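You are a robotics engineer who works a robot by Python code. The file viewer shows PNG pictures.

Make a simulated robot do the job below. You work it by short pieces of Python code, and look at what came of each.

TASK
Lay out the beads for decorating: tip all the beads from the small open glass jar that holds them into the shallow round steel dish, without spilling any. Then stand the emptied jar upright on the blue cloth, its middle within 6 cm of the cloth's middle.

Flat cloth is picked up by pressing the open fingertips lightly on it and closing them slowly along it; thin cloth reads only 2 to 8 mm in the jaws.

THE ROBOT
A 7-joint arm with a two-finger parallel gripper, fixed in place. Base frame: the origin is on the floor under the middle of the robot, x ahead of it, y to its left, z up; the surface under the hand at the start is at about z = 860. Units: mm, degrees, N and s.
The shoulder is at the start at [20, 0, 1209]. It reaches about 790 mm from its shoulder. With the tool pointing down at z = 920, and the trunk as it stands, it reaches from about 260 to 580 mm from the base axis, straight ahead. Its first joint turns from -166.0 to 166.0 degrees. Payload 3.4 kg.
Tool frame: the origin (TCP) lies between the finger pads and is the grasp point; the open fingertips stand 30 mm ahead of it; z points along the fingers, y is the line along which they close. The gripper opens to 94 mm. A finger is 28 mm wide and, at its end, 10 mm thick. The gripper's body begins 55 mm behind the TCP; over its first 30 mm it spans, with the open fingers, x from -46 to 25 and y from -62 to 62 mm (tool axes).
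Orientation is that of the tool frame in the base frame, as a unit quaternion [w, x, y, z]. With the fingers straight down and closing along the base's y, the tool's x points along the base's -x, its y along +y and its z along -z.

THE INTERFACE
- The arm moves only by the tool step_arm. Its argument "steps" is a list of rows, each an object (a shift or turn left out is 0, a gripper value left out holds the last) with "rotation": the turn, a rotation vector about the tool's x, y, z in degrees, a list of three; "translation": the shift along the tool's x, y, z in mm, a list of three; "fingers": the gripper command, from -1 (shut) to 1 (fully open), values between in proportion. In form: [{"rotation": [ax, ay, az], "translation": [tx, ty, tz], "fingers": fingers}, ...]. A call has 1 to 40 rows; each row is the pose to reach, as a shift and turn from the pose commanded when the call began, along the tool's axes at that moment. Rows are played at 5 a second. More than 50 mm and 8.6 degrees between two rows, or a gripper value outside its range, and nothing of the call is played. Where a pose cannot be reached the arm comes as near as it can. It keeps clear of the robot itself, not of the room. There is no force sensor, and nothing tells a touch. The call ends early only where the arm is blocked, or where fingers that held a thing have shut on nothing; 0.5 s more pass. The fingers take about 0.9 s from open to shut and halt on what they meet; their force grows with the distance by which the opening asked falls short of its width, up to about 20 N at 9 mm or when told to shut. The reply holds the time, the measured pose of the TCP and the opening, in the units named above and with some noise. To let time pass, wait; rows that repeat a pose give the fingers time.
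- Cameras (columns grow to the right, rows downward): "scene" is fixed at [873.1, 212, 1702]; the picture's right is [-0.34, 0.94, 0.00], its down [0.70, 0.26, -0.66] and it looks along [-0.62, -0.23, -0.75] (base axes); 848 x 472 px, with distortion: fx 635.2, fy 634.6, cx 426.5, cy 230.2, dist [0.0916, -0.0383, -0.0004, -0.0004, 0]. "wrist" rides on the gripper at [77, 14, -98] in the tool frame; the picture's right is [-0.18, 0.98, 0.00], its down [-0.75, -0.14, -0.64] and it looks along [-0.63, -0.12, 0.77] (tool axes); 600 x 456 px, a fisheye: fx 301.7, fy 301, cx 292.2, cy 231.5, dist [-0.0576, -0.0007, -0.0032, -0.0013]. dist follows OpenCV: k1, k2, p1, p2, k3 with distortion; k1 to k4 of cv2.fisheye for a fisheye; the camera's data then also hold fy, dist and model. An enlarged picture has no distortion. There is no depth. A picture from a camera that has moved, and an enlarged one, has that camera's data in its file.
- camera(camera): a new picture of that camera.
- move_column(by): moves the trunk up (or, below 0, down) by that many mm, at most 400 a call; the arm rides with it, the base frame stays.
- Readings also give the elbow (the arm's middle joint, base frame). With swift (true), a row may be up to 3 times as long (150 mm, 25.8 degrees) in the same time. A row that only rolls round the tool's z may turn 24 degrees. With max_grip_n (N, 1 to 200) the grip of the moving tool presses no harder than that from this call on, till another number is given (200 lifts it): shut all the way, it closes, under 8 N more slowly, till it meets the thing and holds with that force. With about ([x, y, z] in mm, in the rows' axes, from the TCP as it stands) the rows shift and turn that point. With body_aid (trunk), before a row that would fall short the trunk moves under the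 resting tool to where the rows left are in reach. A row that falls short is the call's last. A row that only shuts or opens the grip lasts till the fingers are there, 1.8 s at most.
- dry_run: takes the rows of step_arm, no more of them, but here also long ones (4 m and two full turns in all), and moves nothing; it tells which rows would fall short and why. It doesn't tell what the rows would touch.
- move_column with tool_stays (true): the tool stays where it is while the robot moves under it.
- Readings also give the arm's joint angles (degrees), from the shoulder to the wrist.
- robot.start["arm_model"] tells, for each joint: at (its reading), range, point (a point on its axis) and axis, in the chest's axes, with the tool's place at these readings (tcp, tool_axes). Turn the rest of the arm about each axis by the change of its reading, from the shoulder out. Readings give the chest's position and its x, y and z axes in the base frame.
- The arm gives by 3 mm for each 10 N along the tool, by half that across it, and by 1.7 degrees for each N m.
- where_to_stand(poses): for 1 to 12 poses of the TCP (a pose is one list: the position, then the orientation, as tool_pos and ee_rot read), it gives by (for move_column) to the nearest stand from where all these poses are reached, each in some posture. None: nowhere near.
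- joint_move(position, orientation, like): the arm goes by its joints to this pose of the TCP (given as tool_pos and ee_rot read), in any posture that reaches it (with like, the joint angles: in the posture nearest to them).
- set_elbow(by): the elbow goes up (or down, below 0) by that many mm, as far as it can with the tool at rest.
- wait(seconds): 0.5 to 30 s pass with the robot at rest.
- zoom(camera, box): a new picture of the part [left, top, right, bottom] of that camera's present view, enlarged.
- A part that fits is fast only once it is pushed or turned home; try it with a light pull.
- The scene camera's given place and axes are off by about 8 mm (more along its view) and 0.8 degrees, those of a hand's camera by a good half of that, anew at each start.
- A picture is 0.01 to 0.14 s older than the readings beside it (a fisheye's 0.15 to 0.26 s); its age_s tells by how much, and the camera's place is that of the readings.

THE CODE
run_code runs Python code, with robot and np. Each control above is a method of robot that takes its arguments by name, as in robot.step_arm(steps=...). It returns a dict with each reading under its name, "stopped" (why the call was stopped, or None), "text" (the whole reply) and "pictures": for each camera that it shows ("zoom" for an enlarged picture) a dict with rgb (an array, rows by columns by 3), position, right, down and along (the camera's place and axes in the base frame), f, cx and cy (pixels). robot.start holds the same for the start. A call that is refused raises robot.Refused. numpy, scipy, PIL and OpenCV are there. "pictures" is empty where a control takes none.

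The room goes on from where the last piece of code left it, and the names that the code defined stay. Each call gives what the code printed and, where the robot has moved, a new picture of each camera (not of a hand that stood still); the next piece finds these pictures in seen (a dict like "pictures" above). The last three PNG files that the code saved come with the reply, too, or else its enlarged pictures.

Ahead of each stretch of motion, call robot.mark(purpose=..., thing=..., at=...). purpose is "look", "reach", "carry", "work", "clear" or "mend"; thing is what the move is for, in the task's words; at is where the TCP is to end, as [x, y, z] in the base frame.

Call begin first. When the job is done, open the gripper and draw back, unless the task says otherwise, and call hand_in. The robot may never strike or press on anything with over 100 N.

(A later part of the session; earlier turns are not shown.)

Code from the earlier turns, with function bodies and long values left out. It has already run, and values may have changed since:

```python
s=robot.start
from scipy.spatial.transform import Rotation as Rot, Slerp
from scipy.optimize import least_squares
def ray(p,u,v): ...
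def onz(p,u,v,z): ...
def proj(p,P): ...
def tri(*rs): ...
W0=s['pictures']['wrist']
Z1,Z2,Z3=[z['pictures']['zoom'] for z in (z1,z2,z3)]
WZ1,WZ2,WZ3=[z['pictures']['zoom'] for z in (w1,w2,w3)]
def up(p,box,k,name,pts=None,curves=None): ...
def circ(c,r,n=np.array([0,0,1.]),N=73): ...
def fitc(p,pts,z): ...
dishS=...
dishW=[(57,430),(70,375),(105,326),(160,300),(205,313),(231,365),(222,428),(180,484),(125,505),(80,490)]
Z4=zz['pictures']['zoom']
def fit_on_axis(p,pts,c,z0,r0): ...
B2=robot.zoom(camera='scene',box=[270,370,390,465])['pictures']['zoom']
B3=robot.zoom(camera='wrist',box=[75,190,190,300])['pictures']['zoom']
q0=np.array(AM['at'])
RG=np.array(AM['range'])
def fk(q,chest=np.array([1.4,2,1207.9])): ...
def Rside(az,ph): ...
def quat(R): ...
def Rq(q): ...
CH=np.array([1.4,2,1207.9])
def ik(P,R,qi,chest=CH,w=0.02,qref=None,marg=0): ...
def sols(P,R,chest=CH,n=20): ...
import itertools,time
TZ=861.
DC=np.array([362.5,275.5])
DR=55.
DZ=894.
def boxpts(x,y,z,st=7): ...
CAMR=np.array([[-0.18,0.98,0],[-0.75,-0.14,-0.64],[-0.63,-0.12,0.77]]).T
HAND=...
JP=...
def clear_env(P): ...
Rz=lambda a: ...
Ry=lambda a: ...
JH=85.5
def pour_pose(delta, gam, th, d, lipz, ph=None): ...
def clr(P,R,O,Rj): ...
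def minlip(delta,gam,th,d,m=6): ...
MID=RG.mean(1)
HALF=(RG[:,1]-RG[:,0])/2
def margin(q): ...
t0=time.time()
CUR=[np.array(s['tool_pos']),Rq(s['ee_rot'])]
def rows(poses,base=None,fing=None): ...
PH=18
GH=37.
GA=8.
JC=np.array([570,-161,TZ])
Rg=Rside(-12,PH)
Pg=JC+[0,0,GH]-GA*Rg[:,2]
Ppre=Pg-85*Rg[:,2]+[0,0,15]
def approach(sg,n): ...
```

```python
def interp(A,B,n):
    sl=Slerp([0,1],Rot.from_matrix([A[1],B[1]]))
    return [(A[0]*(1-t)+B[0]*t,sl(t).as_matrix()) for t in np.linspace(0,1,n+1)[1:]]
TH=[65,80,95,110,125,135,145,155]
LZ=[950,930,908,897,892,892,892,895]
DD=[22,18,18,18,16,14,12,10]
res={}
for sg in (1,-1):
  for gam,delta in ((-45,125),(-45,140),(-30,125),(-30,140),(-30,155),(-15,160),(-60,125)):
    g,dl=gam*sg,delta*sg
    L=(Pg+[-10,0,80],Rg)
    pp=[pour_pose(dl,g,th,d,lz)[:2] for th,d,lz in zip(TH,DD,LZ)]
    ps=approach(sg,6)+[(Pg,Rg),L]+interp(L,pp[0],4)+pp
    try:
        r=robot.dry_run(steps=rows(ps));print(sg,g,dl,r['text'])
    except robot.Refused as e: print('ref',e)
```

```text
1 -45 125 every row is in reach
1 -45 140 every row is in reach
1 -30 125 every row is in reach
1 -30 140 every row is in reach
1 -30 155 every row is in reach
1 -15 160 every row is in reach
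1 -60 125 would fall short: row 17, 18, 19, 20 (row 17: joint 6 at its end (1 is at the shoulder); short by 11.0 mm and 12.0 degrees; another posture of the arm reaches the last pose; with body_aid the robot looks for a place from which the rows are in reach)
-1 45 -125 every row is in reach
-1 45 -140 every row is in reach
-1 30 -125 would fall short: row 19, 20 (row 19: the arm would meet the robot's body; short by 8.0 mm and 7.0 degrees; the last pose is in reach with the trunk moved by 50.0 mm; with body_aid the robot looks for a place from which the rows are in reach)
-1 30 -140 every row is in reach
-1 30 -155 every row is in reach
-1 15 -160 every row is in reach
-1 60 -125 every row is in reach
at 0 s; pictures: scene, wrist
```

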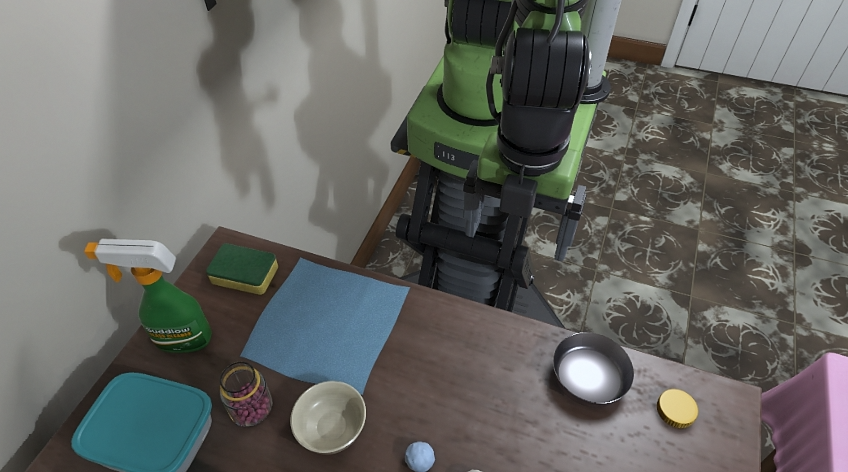

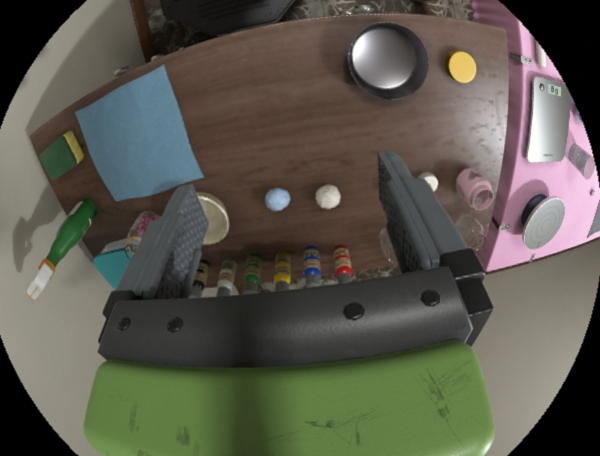

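```python
for sg in (1,-1):
  for gam,delta in ((-45,140),(-35,145),(-35,155),(-25,155)):
    g,dl=gam*sg,delta*sg
    L=(Pg+[-10,0,80],Rg)
    pp=[pour_pose(dl,g,th,d,lz)[:2] for th,d,lz in zip(TH+[162,170],DD+[5,0],LZ+[897,900])]
    tr=interp(L,pp[0],4)
    a_t=Rg.T@[0,0,1]
    ps=approach(sg,6)+[(Pg,Rg),L]+tr+pp
    r=robot.dry_run(steps=rows(ps));print(sg,g,dl,r['text'][:120])
    print('   transit turn',round(np.degrees(Rot.from_matrix(pp[0][1]@Rg.T).magnitude())),'tilts',[round(np.degrees(np.arccos((R@a_t)[2]))) for P,R in tr])
    print('   ',[(float(a),b) for a,b in [minlip(dl,g,th,d) for th,d in ((80,18),(95,18),(110,18),(125,15),(140,12),(155,10))]])
    q=q0.copy();prev=tuple(CUR);tot=0;Q=[]
    for p in ps[:-2]:
        for P,R in interp(prev,p,2):
            qn,e=ik(P,R,q,qref=q+0.03*(MID-q),marg=5);tot+=abs(qn-q).sum();q=qn
        prev=p;Q.append(q.round())
    print('   ',round(tot),Q[6],Q[13],Q[-1],round(e,1))
```

```text
1 -45 140 every row is in reach
   transit turn 120 tilts [18, 36, 52, 65]
    [(934.0, ['fing']), (910.0, ['fing']), (896.0, ['fing']), (890.0, ['fing']), (884.0, ['fing']), (880.0, [])]
    1432 [ 61. 110.  54.  93. -31. -46.  76.] [ -4.  63.  35. 126.  19. -47.  69.] [-87.  99. -13. 105.  79.  -8. 131.] 0.0
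1 -35 145 every row is in reach
   transit turn 132 tilts [19, 37, 53, 65]
    [(930.0, ['fing']), (904.0, ['fing', 'jar']), (894.0, ['fing', 'jar']), (888.0, ['fing']), (882.0, ['fing']), (880.0, [])]
    1399 [ 61. 110.  54.  93. -31. -46.  76.] [ -3.  61.  37. 119.  21. -28.  62.] [-84.  96. -10. 103.  79.  -7. 122.] 0.0
1 -35 155 every row is in reach
   transit turn 140 tilts [20, 38, 54, 65]
    [(930.0, ['fing']), (904.0, ['fing', 'jar']), (894.0, ['fing', 'jar']), (888.0, ['fing']), (882.0, ['fing']), (880.0, [])]
    1458 [ 61. 110.  54.  93. -31. -46.  76.] [ -0.  62.  37. 116.  13. -22.  46.] [-87.  99. -15. 110.  79. -16. 133.] 0.0
1 -25 155 every row is in reach
   transit turn 148 tilts [20, 39, 55, 65]
    [(920.0, ['fing']), (904.0, ['jar']), (894.0, ['jar']), (886.0, ['fing']), (880.0, []), (880.0, [])]
    1428 [ 61. 110.  54.  93. -31. -46.  76.] [ -6.  59.  36. 110.  20.  -9.  49.] [-83.  94.  -8. 104.  79.  -9. 118.] 0.0
-1 45 -140 every row is in reach
   transit turn 102 tilts [18, 35, 51, 65]
    [(934.0, ['fing']), (910.0, ['fing']), (896.0, ['fing']), (890.0, ['fing']), (884.0, ['fing']), (880.0, [])]
    1552 [-24. 113. -56.  93.  38. -58. -73.] [-70.  75. -18.  73.  33.  35.  -7.] [-86.  98. -11.  97.  79.  -3.  87.] 0.0
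-1 35 -145 every row is in reach
   transit turn 113 tilts [18, 35, 51, 65]
    [(930.0, ['fing']), (904.0, ['fing', 'jar']), (894.0, ['fing', 'jar']), (888.0, ['fing']), (882.0, ['fing']), (880.0, [])]
    1612 [-24. 113. -56.  93.  38. -58. -73.] [-63.  70. -13.  73.  28.  37.  -3.] [-85.  96. -11. 103.  79. -10.  95.] 0.0
-1 35 -155 every row is in reach
   transit turn 121 tilts [19, 36, 52, 65]
    [(930.0, ['fing']), (904.0, ['fing', 'jar']), (894.0, ['fing', 'jar']), (888.0, ['fing']), (882.0, ['fing']), (880.0, [])]
    1619 [-24. 113. -56.  93.  38. -58. -73.] [-61.  73. -14.  66.  30.  46.   1.] [-84.  95.  -9.  94.  78.   1.  85.] 0.0
-1 25 -155 every row is in reach
   transit turn 129 tilts [19, 37, 53, 65]
    [(920.0, ['fing']), (904.0, ['jar']), (894.0, ['jar']), (886.0, ['fing']), (880.0, []), (880.0, [])]
    1664 [-24. 113. -56.  93.  38. -58. -73.] [-54.  68.  -6.  72.  26.  40.   3.] [-83.  94.  -9. 105.  79. -11.  98.] 0.0
at 0 s; pictures: scene, wrist
```

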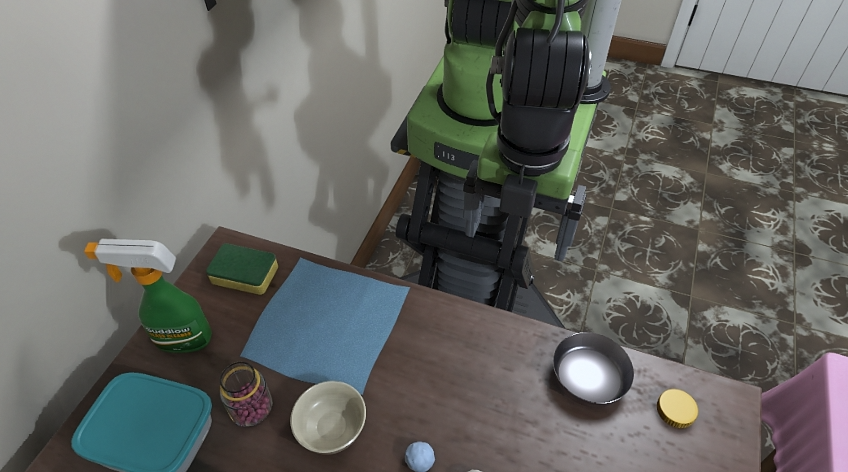

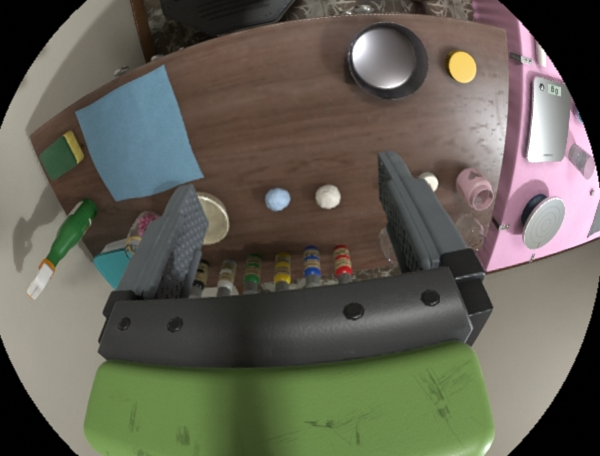

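```python
def prof(n,a=0.2,b=0.2):
    t=(np.arange(n)+0.5)/n
    v=np.minimum(1,np.minimum(t/a if a else 1,(1-t)/b if b else 1))*np.ones(n)
    return np.cumsum(v)/v.sum()
LAST=None
def go(poses,fing=None,**kw):
    global LAST
    r=robot.step_arm(steps=rows(poses,fing=fing),**kw);LAST=r
    P=np.array(r['tool_pos']);R=Rq(r['ee_rot'])
    e=np.linalg.norm(P-poses[-1][0]);ea=np.degrees(Rot.from_matrix(R.T@poses[-1][1]).magnitude())
    if r['stopped'] or e>5 or ea>3: CUR[:]=[P,R];print('OFF',r['text'])
    else: CUR[:]=[poses[-1][0].copy(),poses[-1][1].copy()]
    print('t',r['time'],'pos',P,'err',(P-poses[-1][0]).round(1),round(ea,2),'w',r['width'],'q',r['joint angles'],'elbow',r['elbow'],'chest',r['chest position'],r['stopped'])
    return r
P0,R0=CUR
dR=Rot.from_matrix(Rside(-180,90).T@R0).as_rotvec()
ps=[(P0*(1-t)+Ppre*t+np.array([-10,-15,25])*np.sin(np.pi*t),Rside(-180*(1-t)-12*t,90*(1-t)+PH*t)@Rot.from_rotvec(dR*(1-t)).as_matrix()) for t in prof(28,.15,.2)]
print(Ppre,robot.dry_run(steps=rows(ps))['text'])
robot.mark(purpose='reach',thing='small open glass jar with the beads',at=[float(x) for x in Pg])
r=go(ps,fing=np.linspace(1,0.75,28))
```

```text
[ 483.48 -142.61  941.74] every row is in reach
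t 6.4 pos [ 484.3 -141.2  944.8] err [0.8 1.4 3.1] 1.24 w 84.2 q [-28.3, 118.2, -50.7, 117.3, 84.6, -63.4, -20.9] elbow [272.0, 102.8, 1039.1] chest [1.6, 1.5, 1207.6] None
at 6 s; pictures: scene, wrist
```

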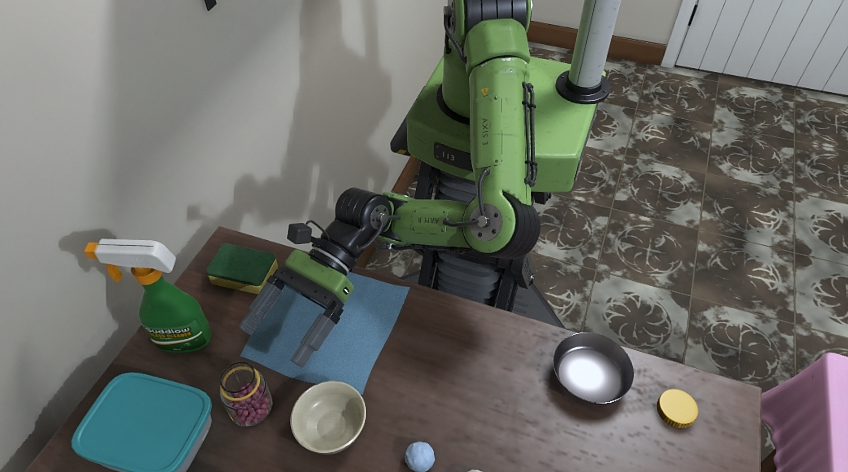

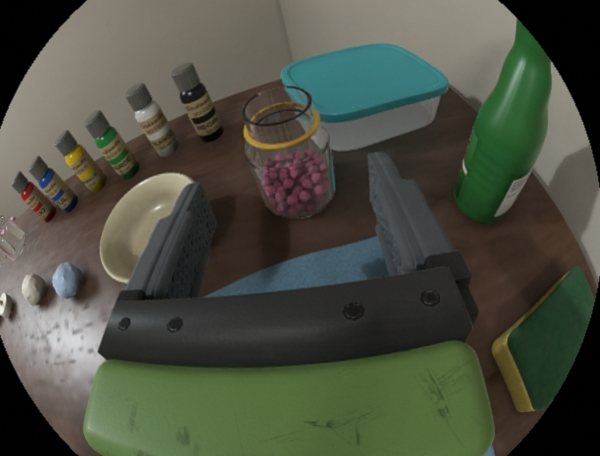

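```python
J1=robot.zoom(camera='wrist',box=[215,75,365,225])['pictures']['zoom']
H2=robot.zoom(camera='scene',box=[225,180,425,380])['pictures']['zoom']
def jar_rings(O,Rj=np.eye(3)): return [circ([0,0,z],r)@Rj.T+O for z,r in [(1,29.5),(54,30),(70.5,25.6),(85.5,22.5)]]
up(J1,(0,0,600,600),1.6,'a.png',curves=jar_rings(JC))
up(J1,(0,0,600,600),1.6,'b.png')
up(H2,(150,0,700,475),1.8,'c.png')
```

```text
at 6 s; pictures: a.png, b.png, c.png
```

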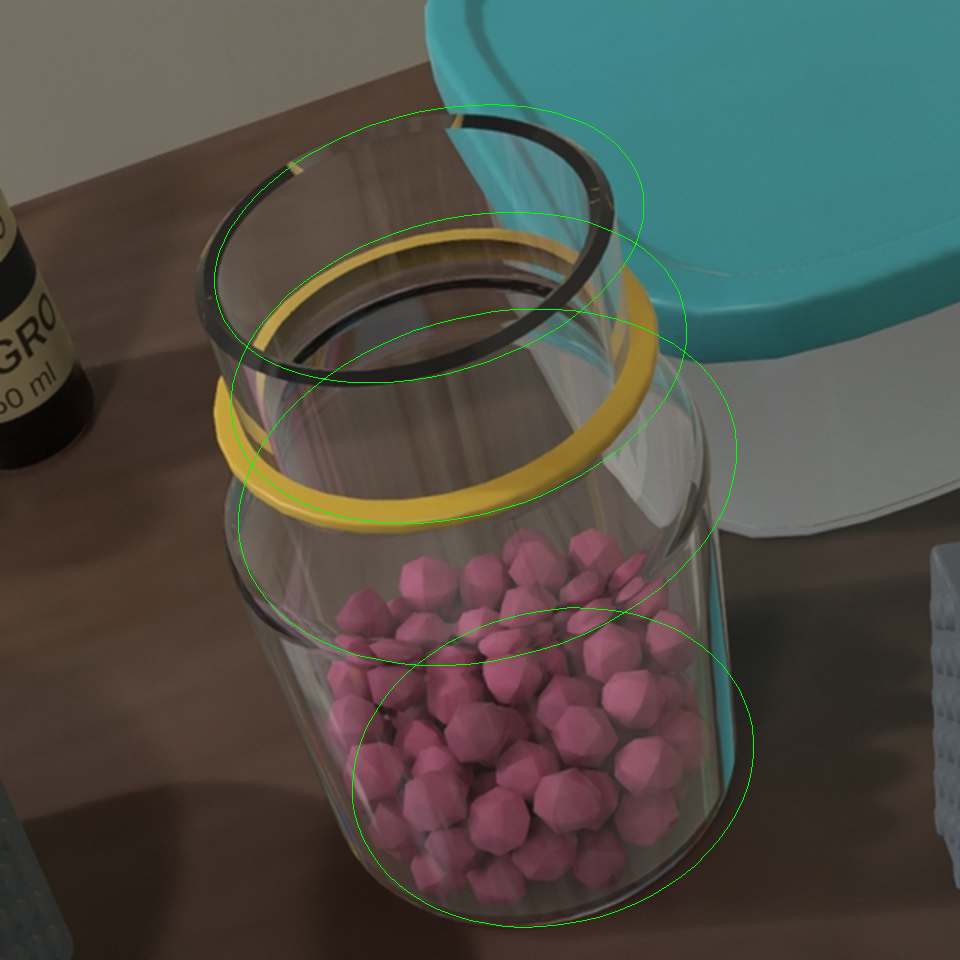

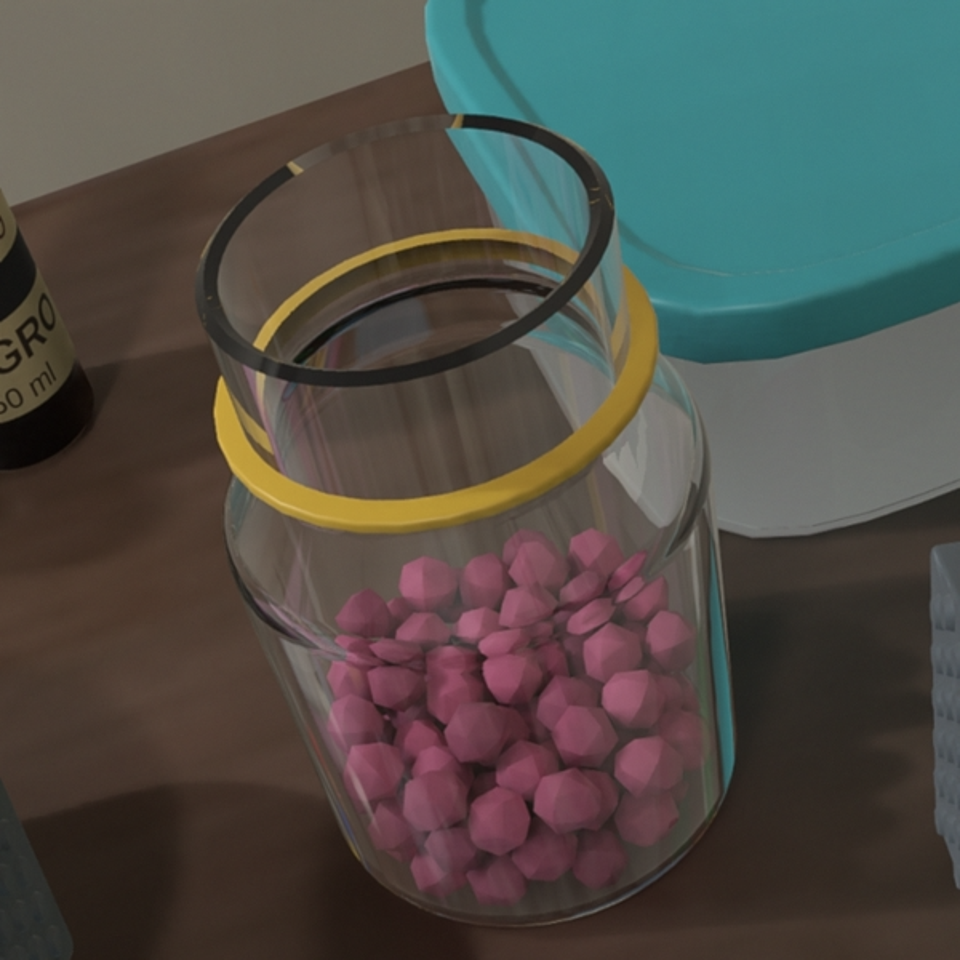

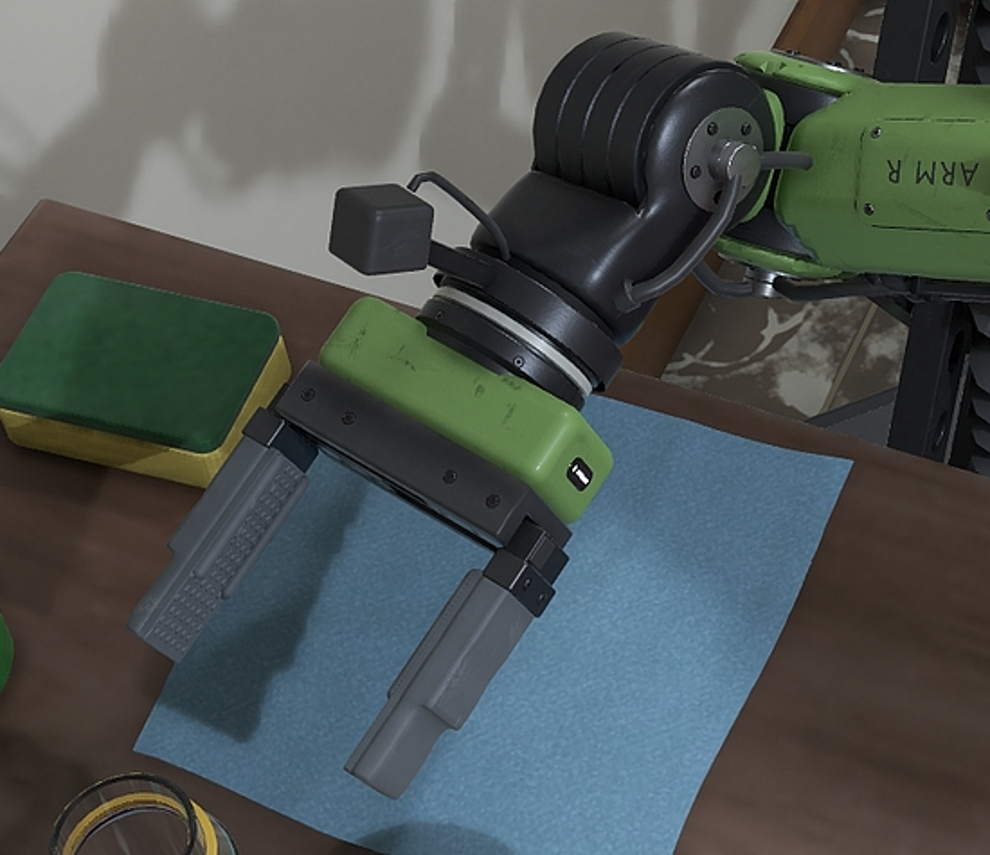

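```python
W1=robot.camera(camera='wrist')['pictures']['wrist']
F1=robot.zoom(camera='wrist',box=[150,130,430,330])['pictures']['zoom']
POSE1=(np.array(LAST['tool_pos']),Rq(LAST['ee_rot']));POSE0=(np.array(s['tool_pos']),Rq(s['ee_rot']))
def T(ps,P): return np.array(P,float)@ps[1].T+ps[0]
cur=[T(POSE1,[[14,y,-45],[14,y,30],[-14,y,30],[-14,y,-45]]) for y in (42.1,-42.1)]
up(F1,(0,0,600,600),1.7,'a.png',curves=cur)
up(W1,(100,270,460,350),3,'b.png')
up(H2,(150,0,700,475),1.8,'c.png',curves=cur)
```

```text
at 6 s; pictures: a.png, b.png, c.png
```

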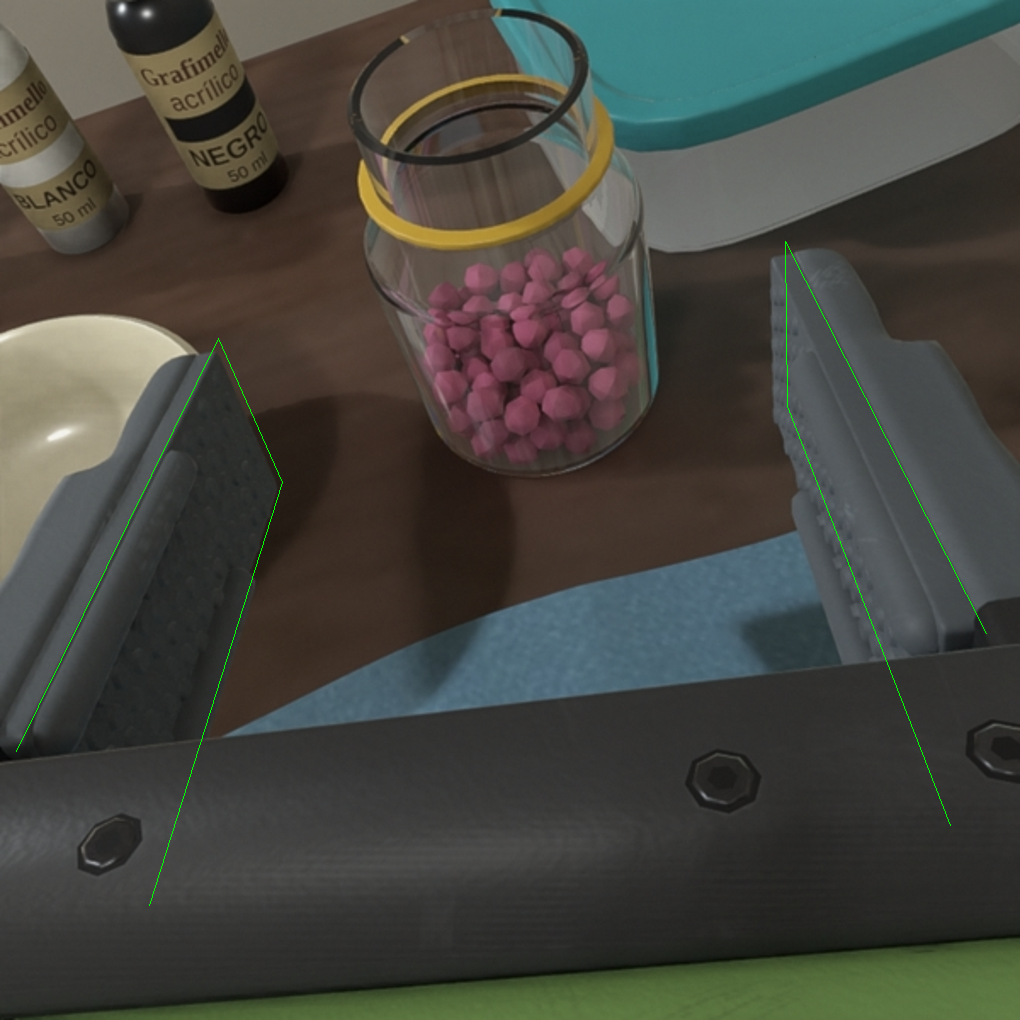

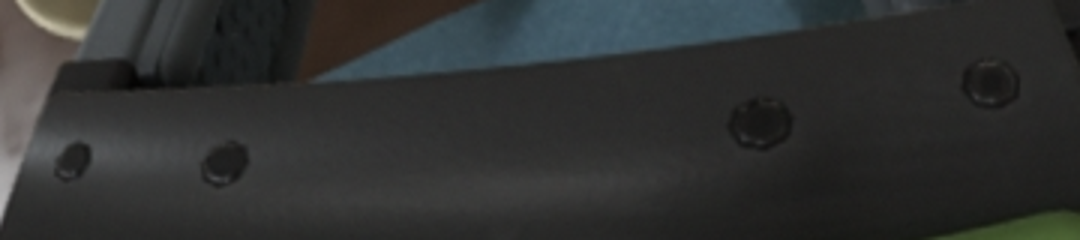

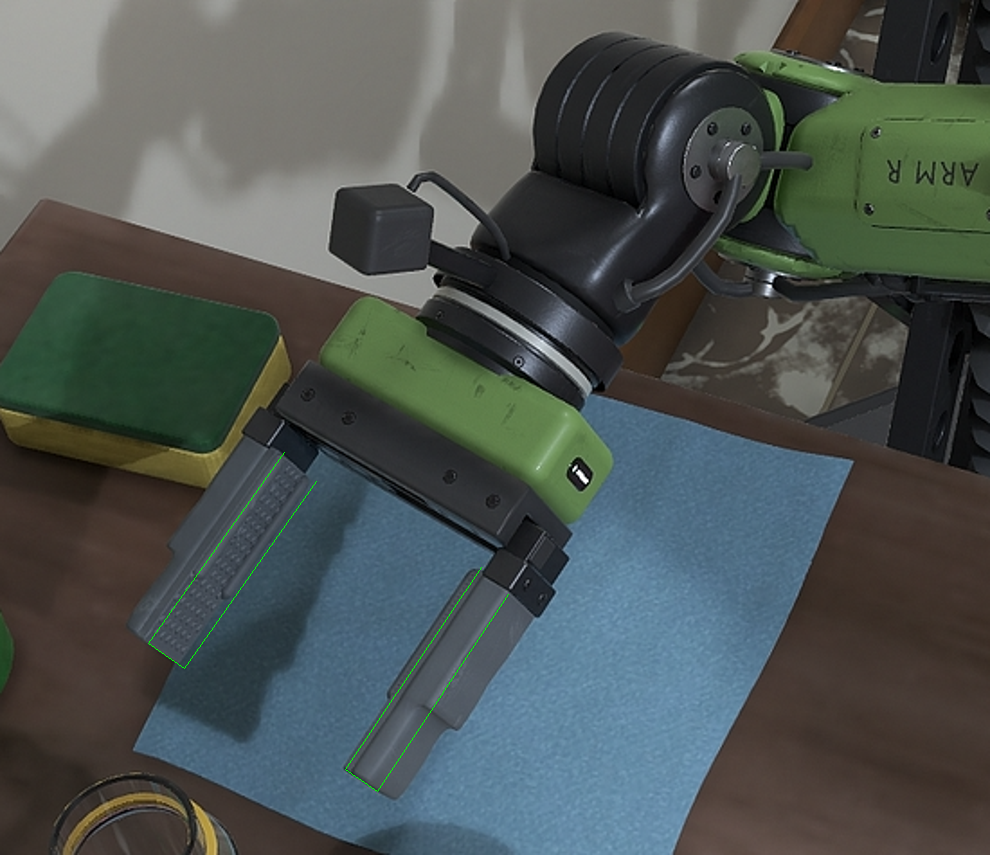

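```python
def ub(pts,box,k): return [(u/k+box[0]-0.5,v/k+box[1]-0.5) for u,v in pts]
def adj(p,x):
    q=dict(p);C=np.stack([p['right'],p['down'],p['along']],1)
    C2=C@Rot.from_rotvec(np.radians(x[3:])).as_matrix()
    q['position']=p['position']+C@x[:3];q['right'],q['down'],q['along']=C2.T;return q
rimJ=ub([(196,290),(225,218),(290,162),(370,126),(470,113),(550,130),(600,170),(616,220),(595,275),(540,328),(460,370),(360,387),(270,377),(213,340)],(0,0),1.6)
baseJ=ub([(360,860),(420,908),(520,927),(620,905),(700,845),(734,780)],(0,0),1.6)
rimS=[(275,160),(290,108),(330,72),(390,56),(445,74),(472,120),(460,170),(415,215),(350,231),(298,212)]
baseS=[(360,397),(390,413),(430,419),(480,408),(530,375),(560,335),(572,290)]
scrW=ub([(72,161),(225,164),(761,123),(991,83)],(100,270),3)
scrS=ub([(493,501),(451,477),(349,418),(308,395)],(150,0),1.8)
clS=ub([(134,750),(854,461)],(150,0),1.8)
def rd(p,uv,X):
    o,d=ray(p,*uv);return np.cross(X-o,d)
def cd(p,pts,c,z,r): return [np.linalg.norm(onz(p,u,v,z)[:2]-c)-r for u,v in pts]
def resid(x):
    xs,xw=x[:6],x[6:12];jc=x[12:14];jz,jr,tz,br=x[14:18];dc=x[18:20];dz,dr=x[20:22];sx,sz,y1,y2=x[22:26];cl=x[26:34].reshape(4,2)
    A=lambda p:adj(p,xs);B=lambda p:adj(p,xw)
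    r=[xs[:3]/[5,5,8],xs[3:]/0.5,xw[:3]/3,xw[3:]/0.3]
    r+=[np.array(cd(B(J1),rimJ,jc,jz,jr))/1,np.array(cd(A(Z4),rimS,jc,jz,jr))/1,np.array(cd(B(J1),baseJ,jc,tz+1.5,br))/1.2,np.array(cd(A(Z4),baseS,jc,tz+1.5,br))/1.2]
    r+=[np.array(cd(A(Z2),dishS,dc,dz,dr))/1,np.array(cd(B(WZ1),dishW,dc,dz,dr))/2.5]
    for y,a,b in zip((-y2,-y1,y1,y2),scrW,scrS):
        X=T(POSE1,[sx,y,sz]);r+=[rd(B(W1),a,X)/0.4,rd(A(H2),b,X)/1]
    for c,(ps_,a),b in zip(cl,[(Z3,(500,87)),(H2,clS[1]),(H2,clS[0]),(B2,(587,126))],[(WZ2,(268,376)),(WZ2,(384,345)),(B3,(271,121)),(WZ3,(42,225))]):
        X=np.r_[c,tz+1.5];r+=[rd(A(ps_),a,X)/1,rd(B(b[0]),b[1],X)/2]
    r+=[rd(B(F1),(216/1.7,348/1.7),T(POSE1,[13.5,-42.1,29.5]))/1,rd(B(F1),(772/1.7,255/1.7),T(POSE1,[13.5,42.1,29.5]))/1]
    return np.concatenate(r)
x0=np.r_[np.zeros(12),570,-161,946,22.5,861,29.5,362,275,894,55,15,-65,20,38,305,-220,303,-24,504,-218,502,-22]
sol=least_squares(resid,x0);x=sol.x;sd=np.sqrt(np.diag(np.linalg.inv(sol.jac.T@sol.jac)))
print('scene',x[:6],'wrist',x[6:12]);print('jar',x[12:18],sd[12:18]);print('dish',x[18:22],sd[18:22]);print(x[22:],sol.cost)
XS,XW=x[:6].copy(),x[6:12].copy()
o,d=ray(adj(F1,XW),185/1.7,455/1.7);ot=POSE1[1].T@(o-POSE1[0]);dt=POSE1[1].T@d;print('ridge end',ot+dt*(-41-ot[1])/dt[1])
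print('lid edge',[onz(adj(F1,XW),u/1.7,v/1.7,907).round() for u,v in [(495,15),(620,120),(700,120),(850,70)]])
print('box base',[onz(adj(F1,XW),u/1.7,v/1.7,x[16]).round() for u,v in [(660,252),(730,245),(900,180)]])
```

```text
scene [-0.74 -2.02  3.97 -0.34  0.07  0.2 ] wrist [ 2.14 -0.71 -1.89 -0.04 -0.2  -0.16]
jar [ 571.1  -160.14  946.86   22.4   860.61   29.44] [1.67 0.63 1.59 0.25 2.54 0.74]
dish [362.48 277.09 888.32  55.63] [1.66 1.91 3.83 0.43]
[  23.62  -62.26   21.22   38.68  309.59 -218.63  305.56  -23.56  506.56
 -215.92  502.97  -20.13] 4.16683776781184
ridge end [ 10.4  -41.     5.76]
lid edge [array([ 657., -181.,  907.]), array([ 599., -196.,  907.]), array([ 590., -212.,  907.]), array([ 589., -247.,  907.])]
box base [array([ 601., -204.,  861.]), array([ 595., -221.,  861.]), array([ 597., -271.,  861.])]
at 6 s; pictures: none, as the robot has not moved
```

```python
JC=np.array([571.1,-160.1,TZ]);GH=36.;GA=19.
Rg=Rside(-11,PH);Pg=JC+[0,0,GH]-GA*Rg[:,2]
def bez(pts,t):
    pts=[np.array(p,float) for p in pts]
    while len(pts)>1: pts=[a*(1-t)+b*t for a,b in zip(pts,pts[1:])]
    return pts[0]
def curve(pts,Ra,Rb,ts):
    sl=Slerp([0,1],Rot.from_matrix([Ra,Rb]));return [(bez(pts,t),sl(min(t,1)).as_matrix()) for t in ts]
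ps=curve([CUR[0],Pg-35*Rg[:,2],Pg],CUR[1],Rg,prof(9,.25,.45))
L=(Pg+[-10,0,80],Rg)
ok=True
for g,dl in ((35,-145),(35,-155)):
    pp=[pour_pose(dl,g,th,d,lz)[:2] for th,d,lz in zip(TH+[162],DD+[5],LZ+[897])]
    tx=robot.dry_run(steps=rows(ps+[L]+interp(L,pp[0],4)+pp))['text'];print(tx)
print(Pg)
if tx.startswith('every'):
    r=go(ps,fing=0.66)
```

```text
every row is in reach
every row is in reach
[ 553.36 -156.65  902.87]
t 8.8 pos [ 553.1 -157.7  905. ] err [-0.3 -1.   2.1] 1.16 w 77.9 q [-22.1, 106.5, -48.5, 96.7, 39.8, -62.9, -80.2] elbow [307.2, 89.4, 1094.3] chest [2.5, 0.2, 1207.3] None
at 9 s; pictures: scene, wrist
```

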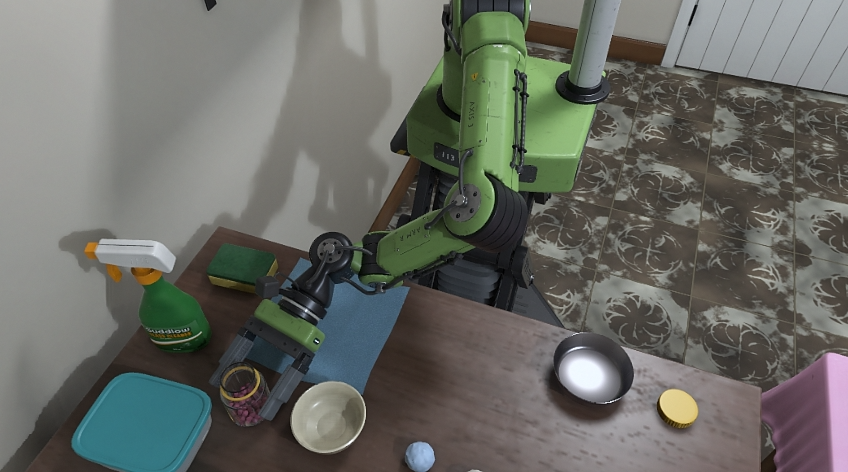

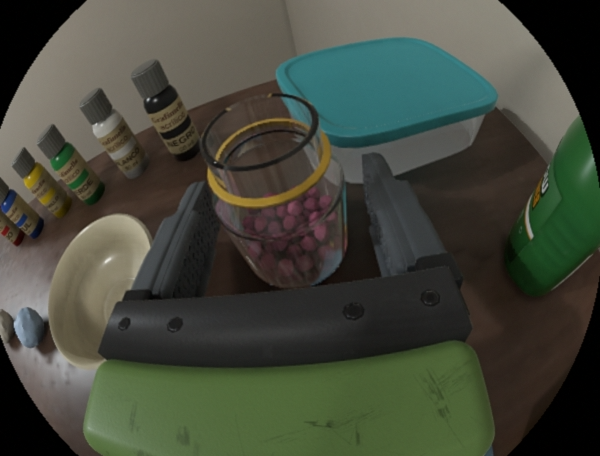

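```python
J2=robot.zoom(camera='wrist',box=[170,80,400,300])['pictures']['zoom']
S2=robot.zoom(camera='scene',box=[195,320,335,440])['pictures']['zoom']
POSE2=(np.array(LAST['tool_pos']),Rq(LAST['ee_rot']))
print('jar in tool',POSE2[1].T@(JC+[0,0,38]-POSE2[0]),POSE2[1].T@[0,0,1],np.degrees(Rot.from_matrix(Rg.T@POSE2[1]).as_rotvec()))
up(adj(J2,XW),(0,0,600,600),1.6,'a.png',curves=jar_rings(JC))
up(adj(S2,XS),(100,0,750,475),1.5,'b.png',curves=jar_rings(JC))
```

```text
jar in tool [ 0.08 -1.41 19.07] [ 0.95  0.   -0.32] [-0.99 -0.57  0.17]
at 9 s; pictures: a.png, b.png
```

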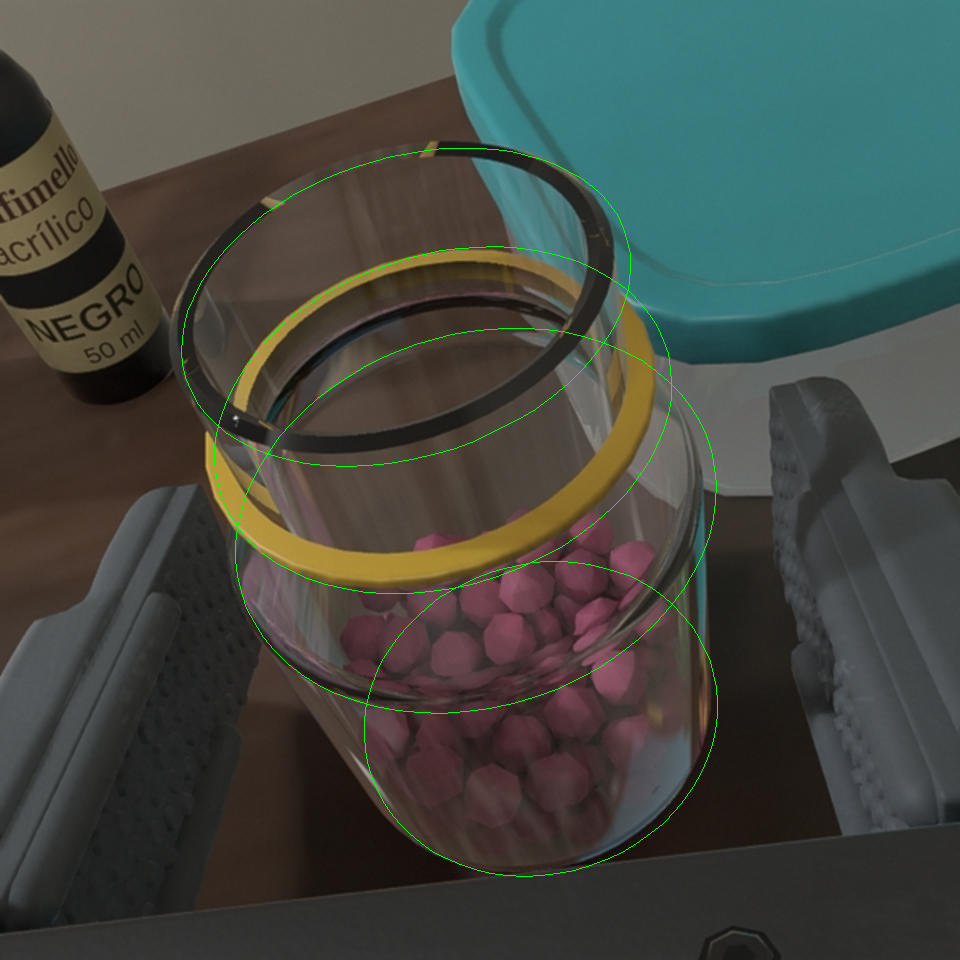

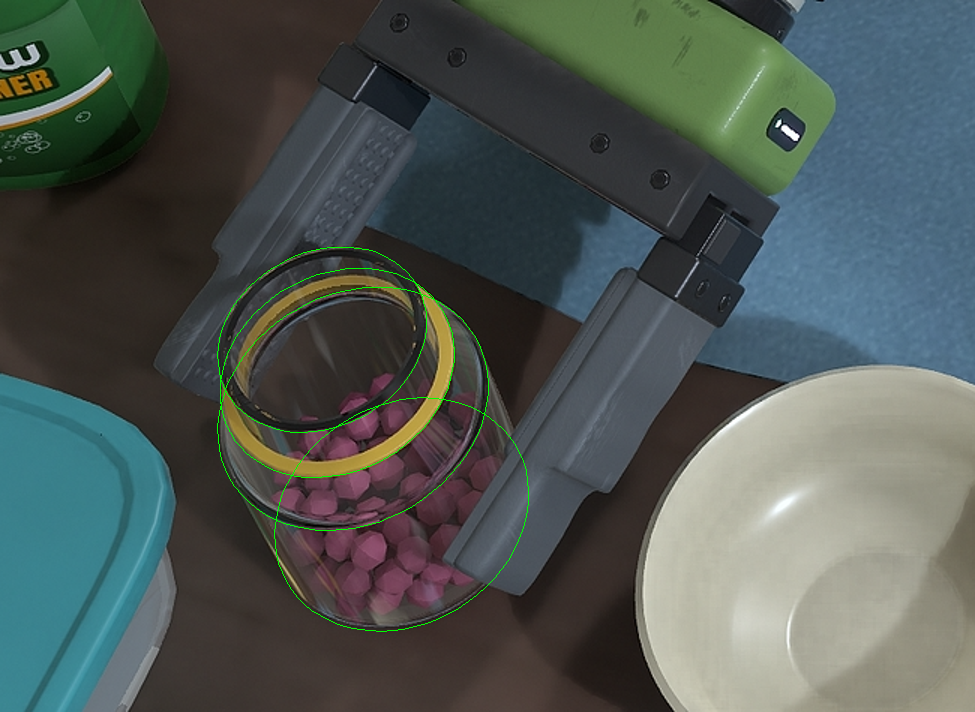

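```python
Pg2=Pg+Rg@[-1,-2,1]
r=go([(Pg2,Rg)]*4,fing=[0.5,0.33,0.1,-1])
POSE3=(np.array(r['tool_pos']),Rq(r['ee_rot']))
if 54<r['width']<64:
    g,dl=35,-150
    robot.mark(purpose='carry',thing='jar of beads, to the steel dish',at=[float(v) for v in pour_pose(dl,g,65,22,950)[0]])
    r=go(curve([Pg2,Pg2+[0,0,45],Pg2+[-25,10,85]],Rg,Rg,prof(7,.4,.25)))
```

```text
t 10.7 pos [ 553.8 -156.5  903.3] err [-0.6 -1.7  1.7] 1.01 w 57.6 q [-22.0, 106.5, -47.5, 96.2, 41.2, -62.4, -79.9] elbow [307.2, 89.4, 1094.3] chest [2.2, 0.2, 1207.3] None
t 12.5 pos [ 530.3 -143.1  987.5] err [0.9 1.7 0.9] 0.86 w 57.6 q [-27.1, 95.7, -51.2, 115.5, 40.0, -72.9, -77.8] elbow [315.2, 120.7, 1157.6] chest [2.7, 0.4, 1207.0] None
at 13 s; pictures: scene, wrist
```

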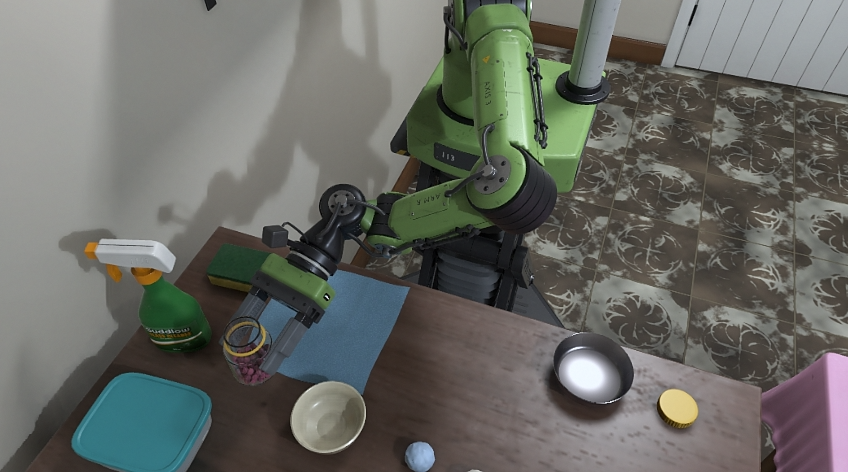

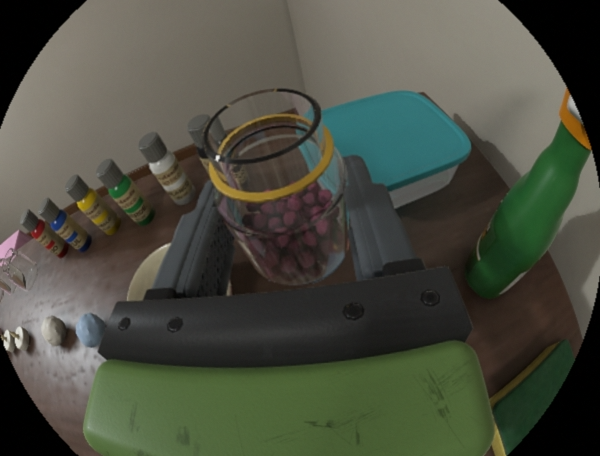

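```python
J3=robot.zoom(camera='wrist',box=[170,80,400,300])['pictures']['zoom']
S3=robot.zoom(camera='scene',box=[195,280,335,400])['pictures']['zoom']
def now(): return (np.array(LAST['tool_pos']),Rq(LAST['ee_rot']))
POSE4=now()
def jarpose(ps,gh=None,ga=None,ph=None):
    Rt=Rside(0,ph or PH);Pt=np.array([0,0,gh or GH])-(ga or GA)*Rt[:,2]
    Rj=ps[1]@Rt.T;return ps[0]-Rj@Pt,Rj
print('jar in tool',POSE3[1].T@(JC+[0,0,36]-POSE3[0]),POSE3[1].T@[0,0,1])
up(adj(J3,XW),(0,0,600,600),1.6,'a.png',curves=jar_rings(*jarpose(POSE4,36,20,18)))
up(adj(S3,XS),(100,0,750,475),1.5,'b.png',curves=jar_rings(*jarpose(POSE4,36,20,18)))
```

```text
jar in tool [-0.48 -0.08 18.75] [ 0.95  0.   -0.31]
at 13 s; pictures: a.png, b.png
```

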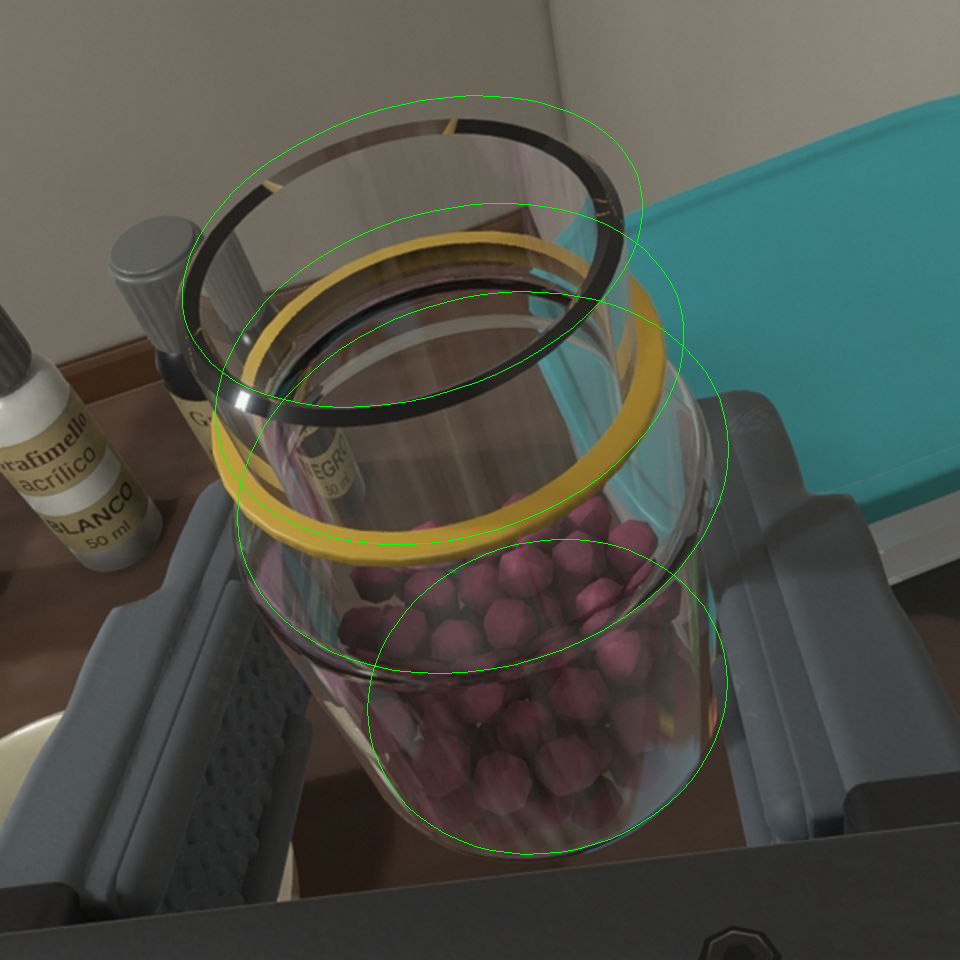

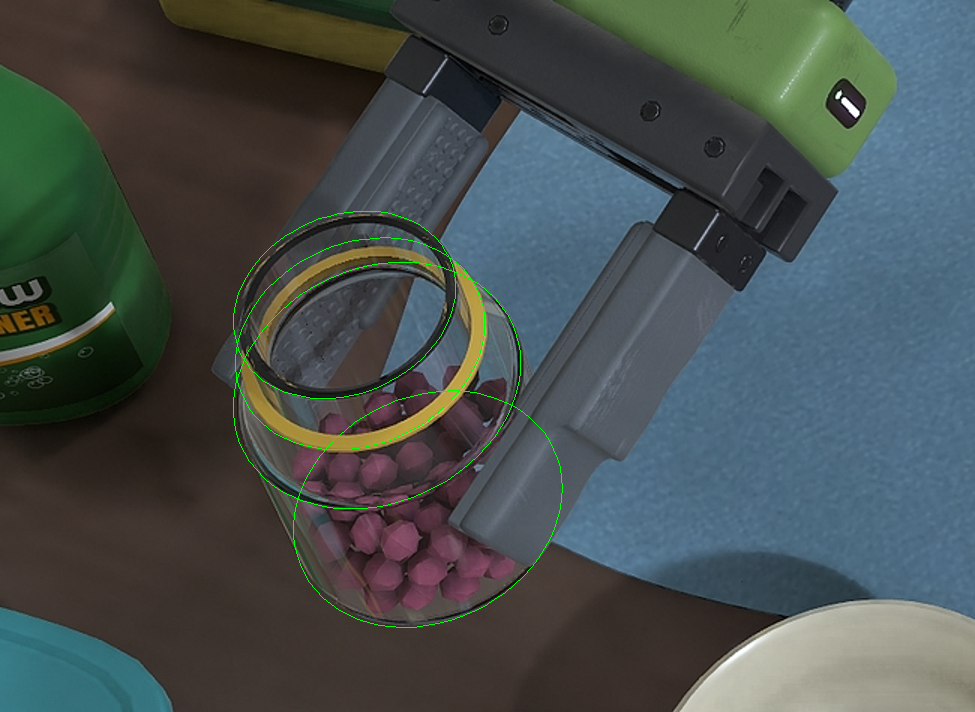

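```python
GH=37.;GA=20.;DC=np.array([362.5,276.5]);DZ=893.;DR=55.5
HAND['cam']=boxpts((-16,16),(-16,16),(-35,4))@CAMR.T+[77,14,-98]
HAND['fing']=np.concatenate([boxpts((-14,14),(29*k,40*k),(3,30)) for k in (1,-1)]+[boxpts((-14,14),(29*k,46*k),(-55,3)) for k in (1,-1)])
print('pink jar',onz(adj(W0,XW),468,180,861),'glass',onz(adj(W0,XW),462,225,861))
for g,dl in ((25,-150),(35,-145),(35,-155),(45,-140)):
    print(g,dl,[(th,float(minlip(dl,g,th,d)[0]),minlip(dl,g,th,d)[1]) for th,d in ((60,20),(70,18),(80,16),(90,15),(100,15),(110,15),(125,14),(140,12),(155,10))])
def transit(g,dl,n,th1=60,d1=20,z1=955):
    O0,Rj0=jarpose(CUR);lip0=O0+Rz(-11-g)@[22.5,0,JH]
    lip1=np.r_[DC-d1*Rz(dl)[:2,0],z1];out=[]
    for t in prof(n,.2,.25):
        de=(-11-g)*(1-t)+dl*t;th=th1*t**2.2
        P,R,O,Rj=pour_pose(de,g,th,0,0)
        lip=bez([lip0,lip0+[0,170,10],lip1+[90,-70,70],lip1],t)
        out.append((P+lip-np.r_[DC,0],R))
    return out
for g,dl in ((25,-150),(35,-145),(35,-155),(45,-140)):
    tr=transit(g,dl,24)
    pp=[pour_pose(dl,g,th,d,lz)[:2] for th,d,lz in zip(TH+[162],DD+[5],LZ+[897])]
    print(g,dl,robot.dry_run(steps=rows(tr+pp))['text'])
print(np.array([p[0] for p in tr]).round())
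```

```text
pink jar [579.53 426.28 861.  ] glass [684.87 430.98 861.  ]
25 -150 [(60, 930.0, ['jar']), (70, 922.0, ['jar']), (80, 914.0, ['jar']), (90, 908.0, ['jar']), (100, 900.0, ['jar']), (110, 894.0, ['jar']), (125, 884.0, ['fing']), (140, 880.0, []), (155, 880.0, [])]
35 -145 [(60, 930.0, ['fing', 'jar']), (70, 924.0, ['fing']), (80, 918.0, ['fing']), (90, 910.0, ['fing']), (100, 902.0, ['fing']), (110, 896.0, ['fing']), (125, 888.0, ['fing']), (140, 880.0, []), (155, 880.0, [])]
35 -155 [(60, 930.0, ['fing', 'jar']), (70, 924.0, ['fing']), (80, 918.0, ['fing']), (90, 910.0, ['fing']), (100, 902.0, ['fing']), (110, 896.0, ['fing']), (125, 888.0, ['fing']), (140, 880.0, []), (155, 880.0, [])]
45 -140 [(60, 934.0, ['fing']), (70, 928.0, ['fing']), (80, 922.0, ['fing']), (90, 916.0, ['fing']), (100, 908.0, ['fing']), (110, 900.0, ['fing']), (125, 890.0, ['fing']), (140, 880.0, []), (155, 880.0, [])]
25 -150 would fall short: row 15, 16, 17, 18, 19, 20, 21, 22, 23, 24 (row 15: the arm is stretched; short by 20.0 mm and 6.0 degrees; another posture of the arm reaches the last pose; with body_aid the robot looks for a place from which the rows are in reach)
35 -145 would fall short: row 17, 18, 19, 20 (row 17: the arm is stretched; short by 11.0 mm and 4.0 degrees; another posture of the arm reaches the last pose; with body_aid the robot looks for a place from which the rows are in reach)
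35 -155 would fall short: row 15, 16, 17, 18, 19, 20, 21, 22, 23, 24 (row 15: the arm is stretched; short by 6.0 mm and 2.0 degrees; another posture of the arm reaches the last pose; with body_aid the robot looks for a place from which the rows are in reach)
45 -140 every row is in reach
[[ 530. -142.  987.]
 [ 530. -132.  987.]
 [ 530. -116.  988.]
 [ 530.  -94.  989.]
 [ 529.  -65.  990.]
 [ 527.  -33.  991.]
 [ 523.   -1.  991.]
 [ 519.   30.  991.]
 [ 513.   62.  991.]
 [ 507.   93.  990.]
 [ 501.  124.  990.]
 [ 494.  153.  989.]
 [ 486.  182.  987.]
 [ 478.  209.  985.]
 [ 470.  234.  984.]
 [ 461.  258.  981.]
 [ 452.  279.  979.]
 [ 443.  297.  976.]
 [ 434.  311.  973.]
 [ 426.  321.  970.]
 [ 420.  328.  968.]
 [ 415.  332.  966.]
 [ 412.  334.  965.]
 [ 411.  335.  965.]]
at 13 s; pictures: scene, wrist
```

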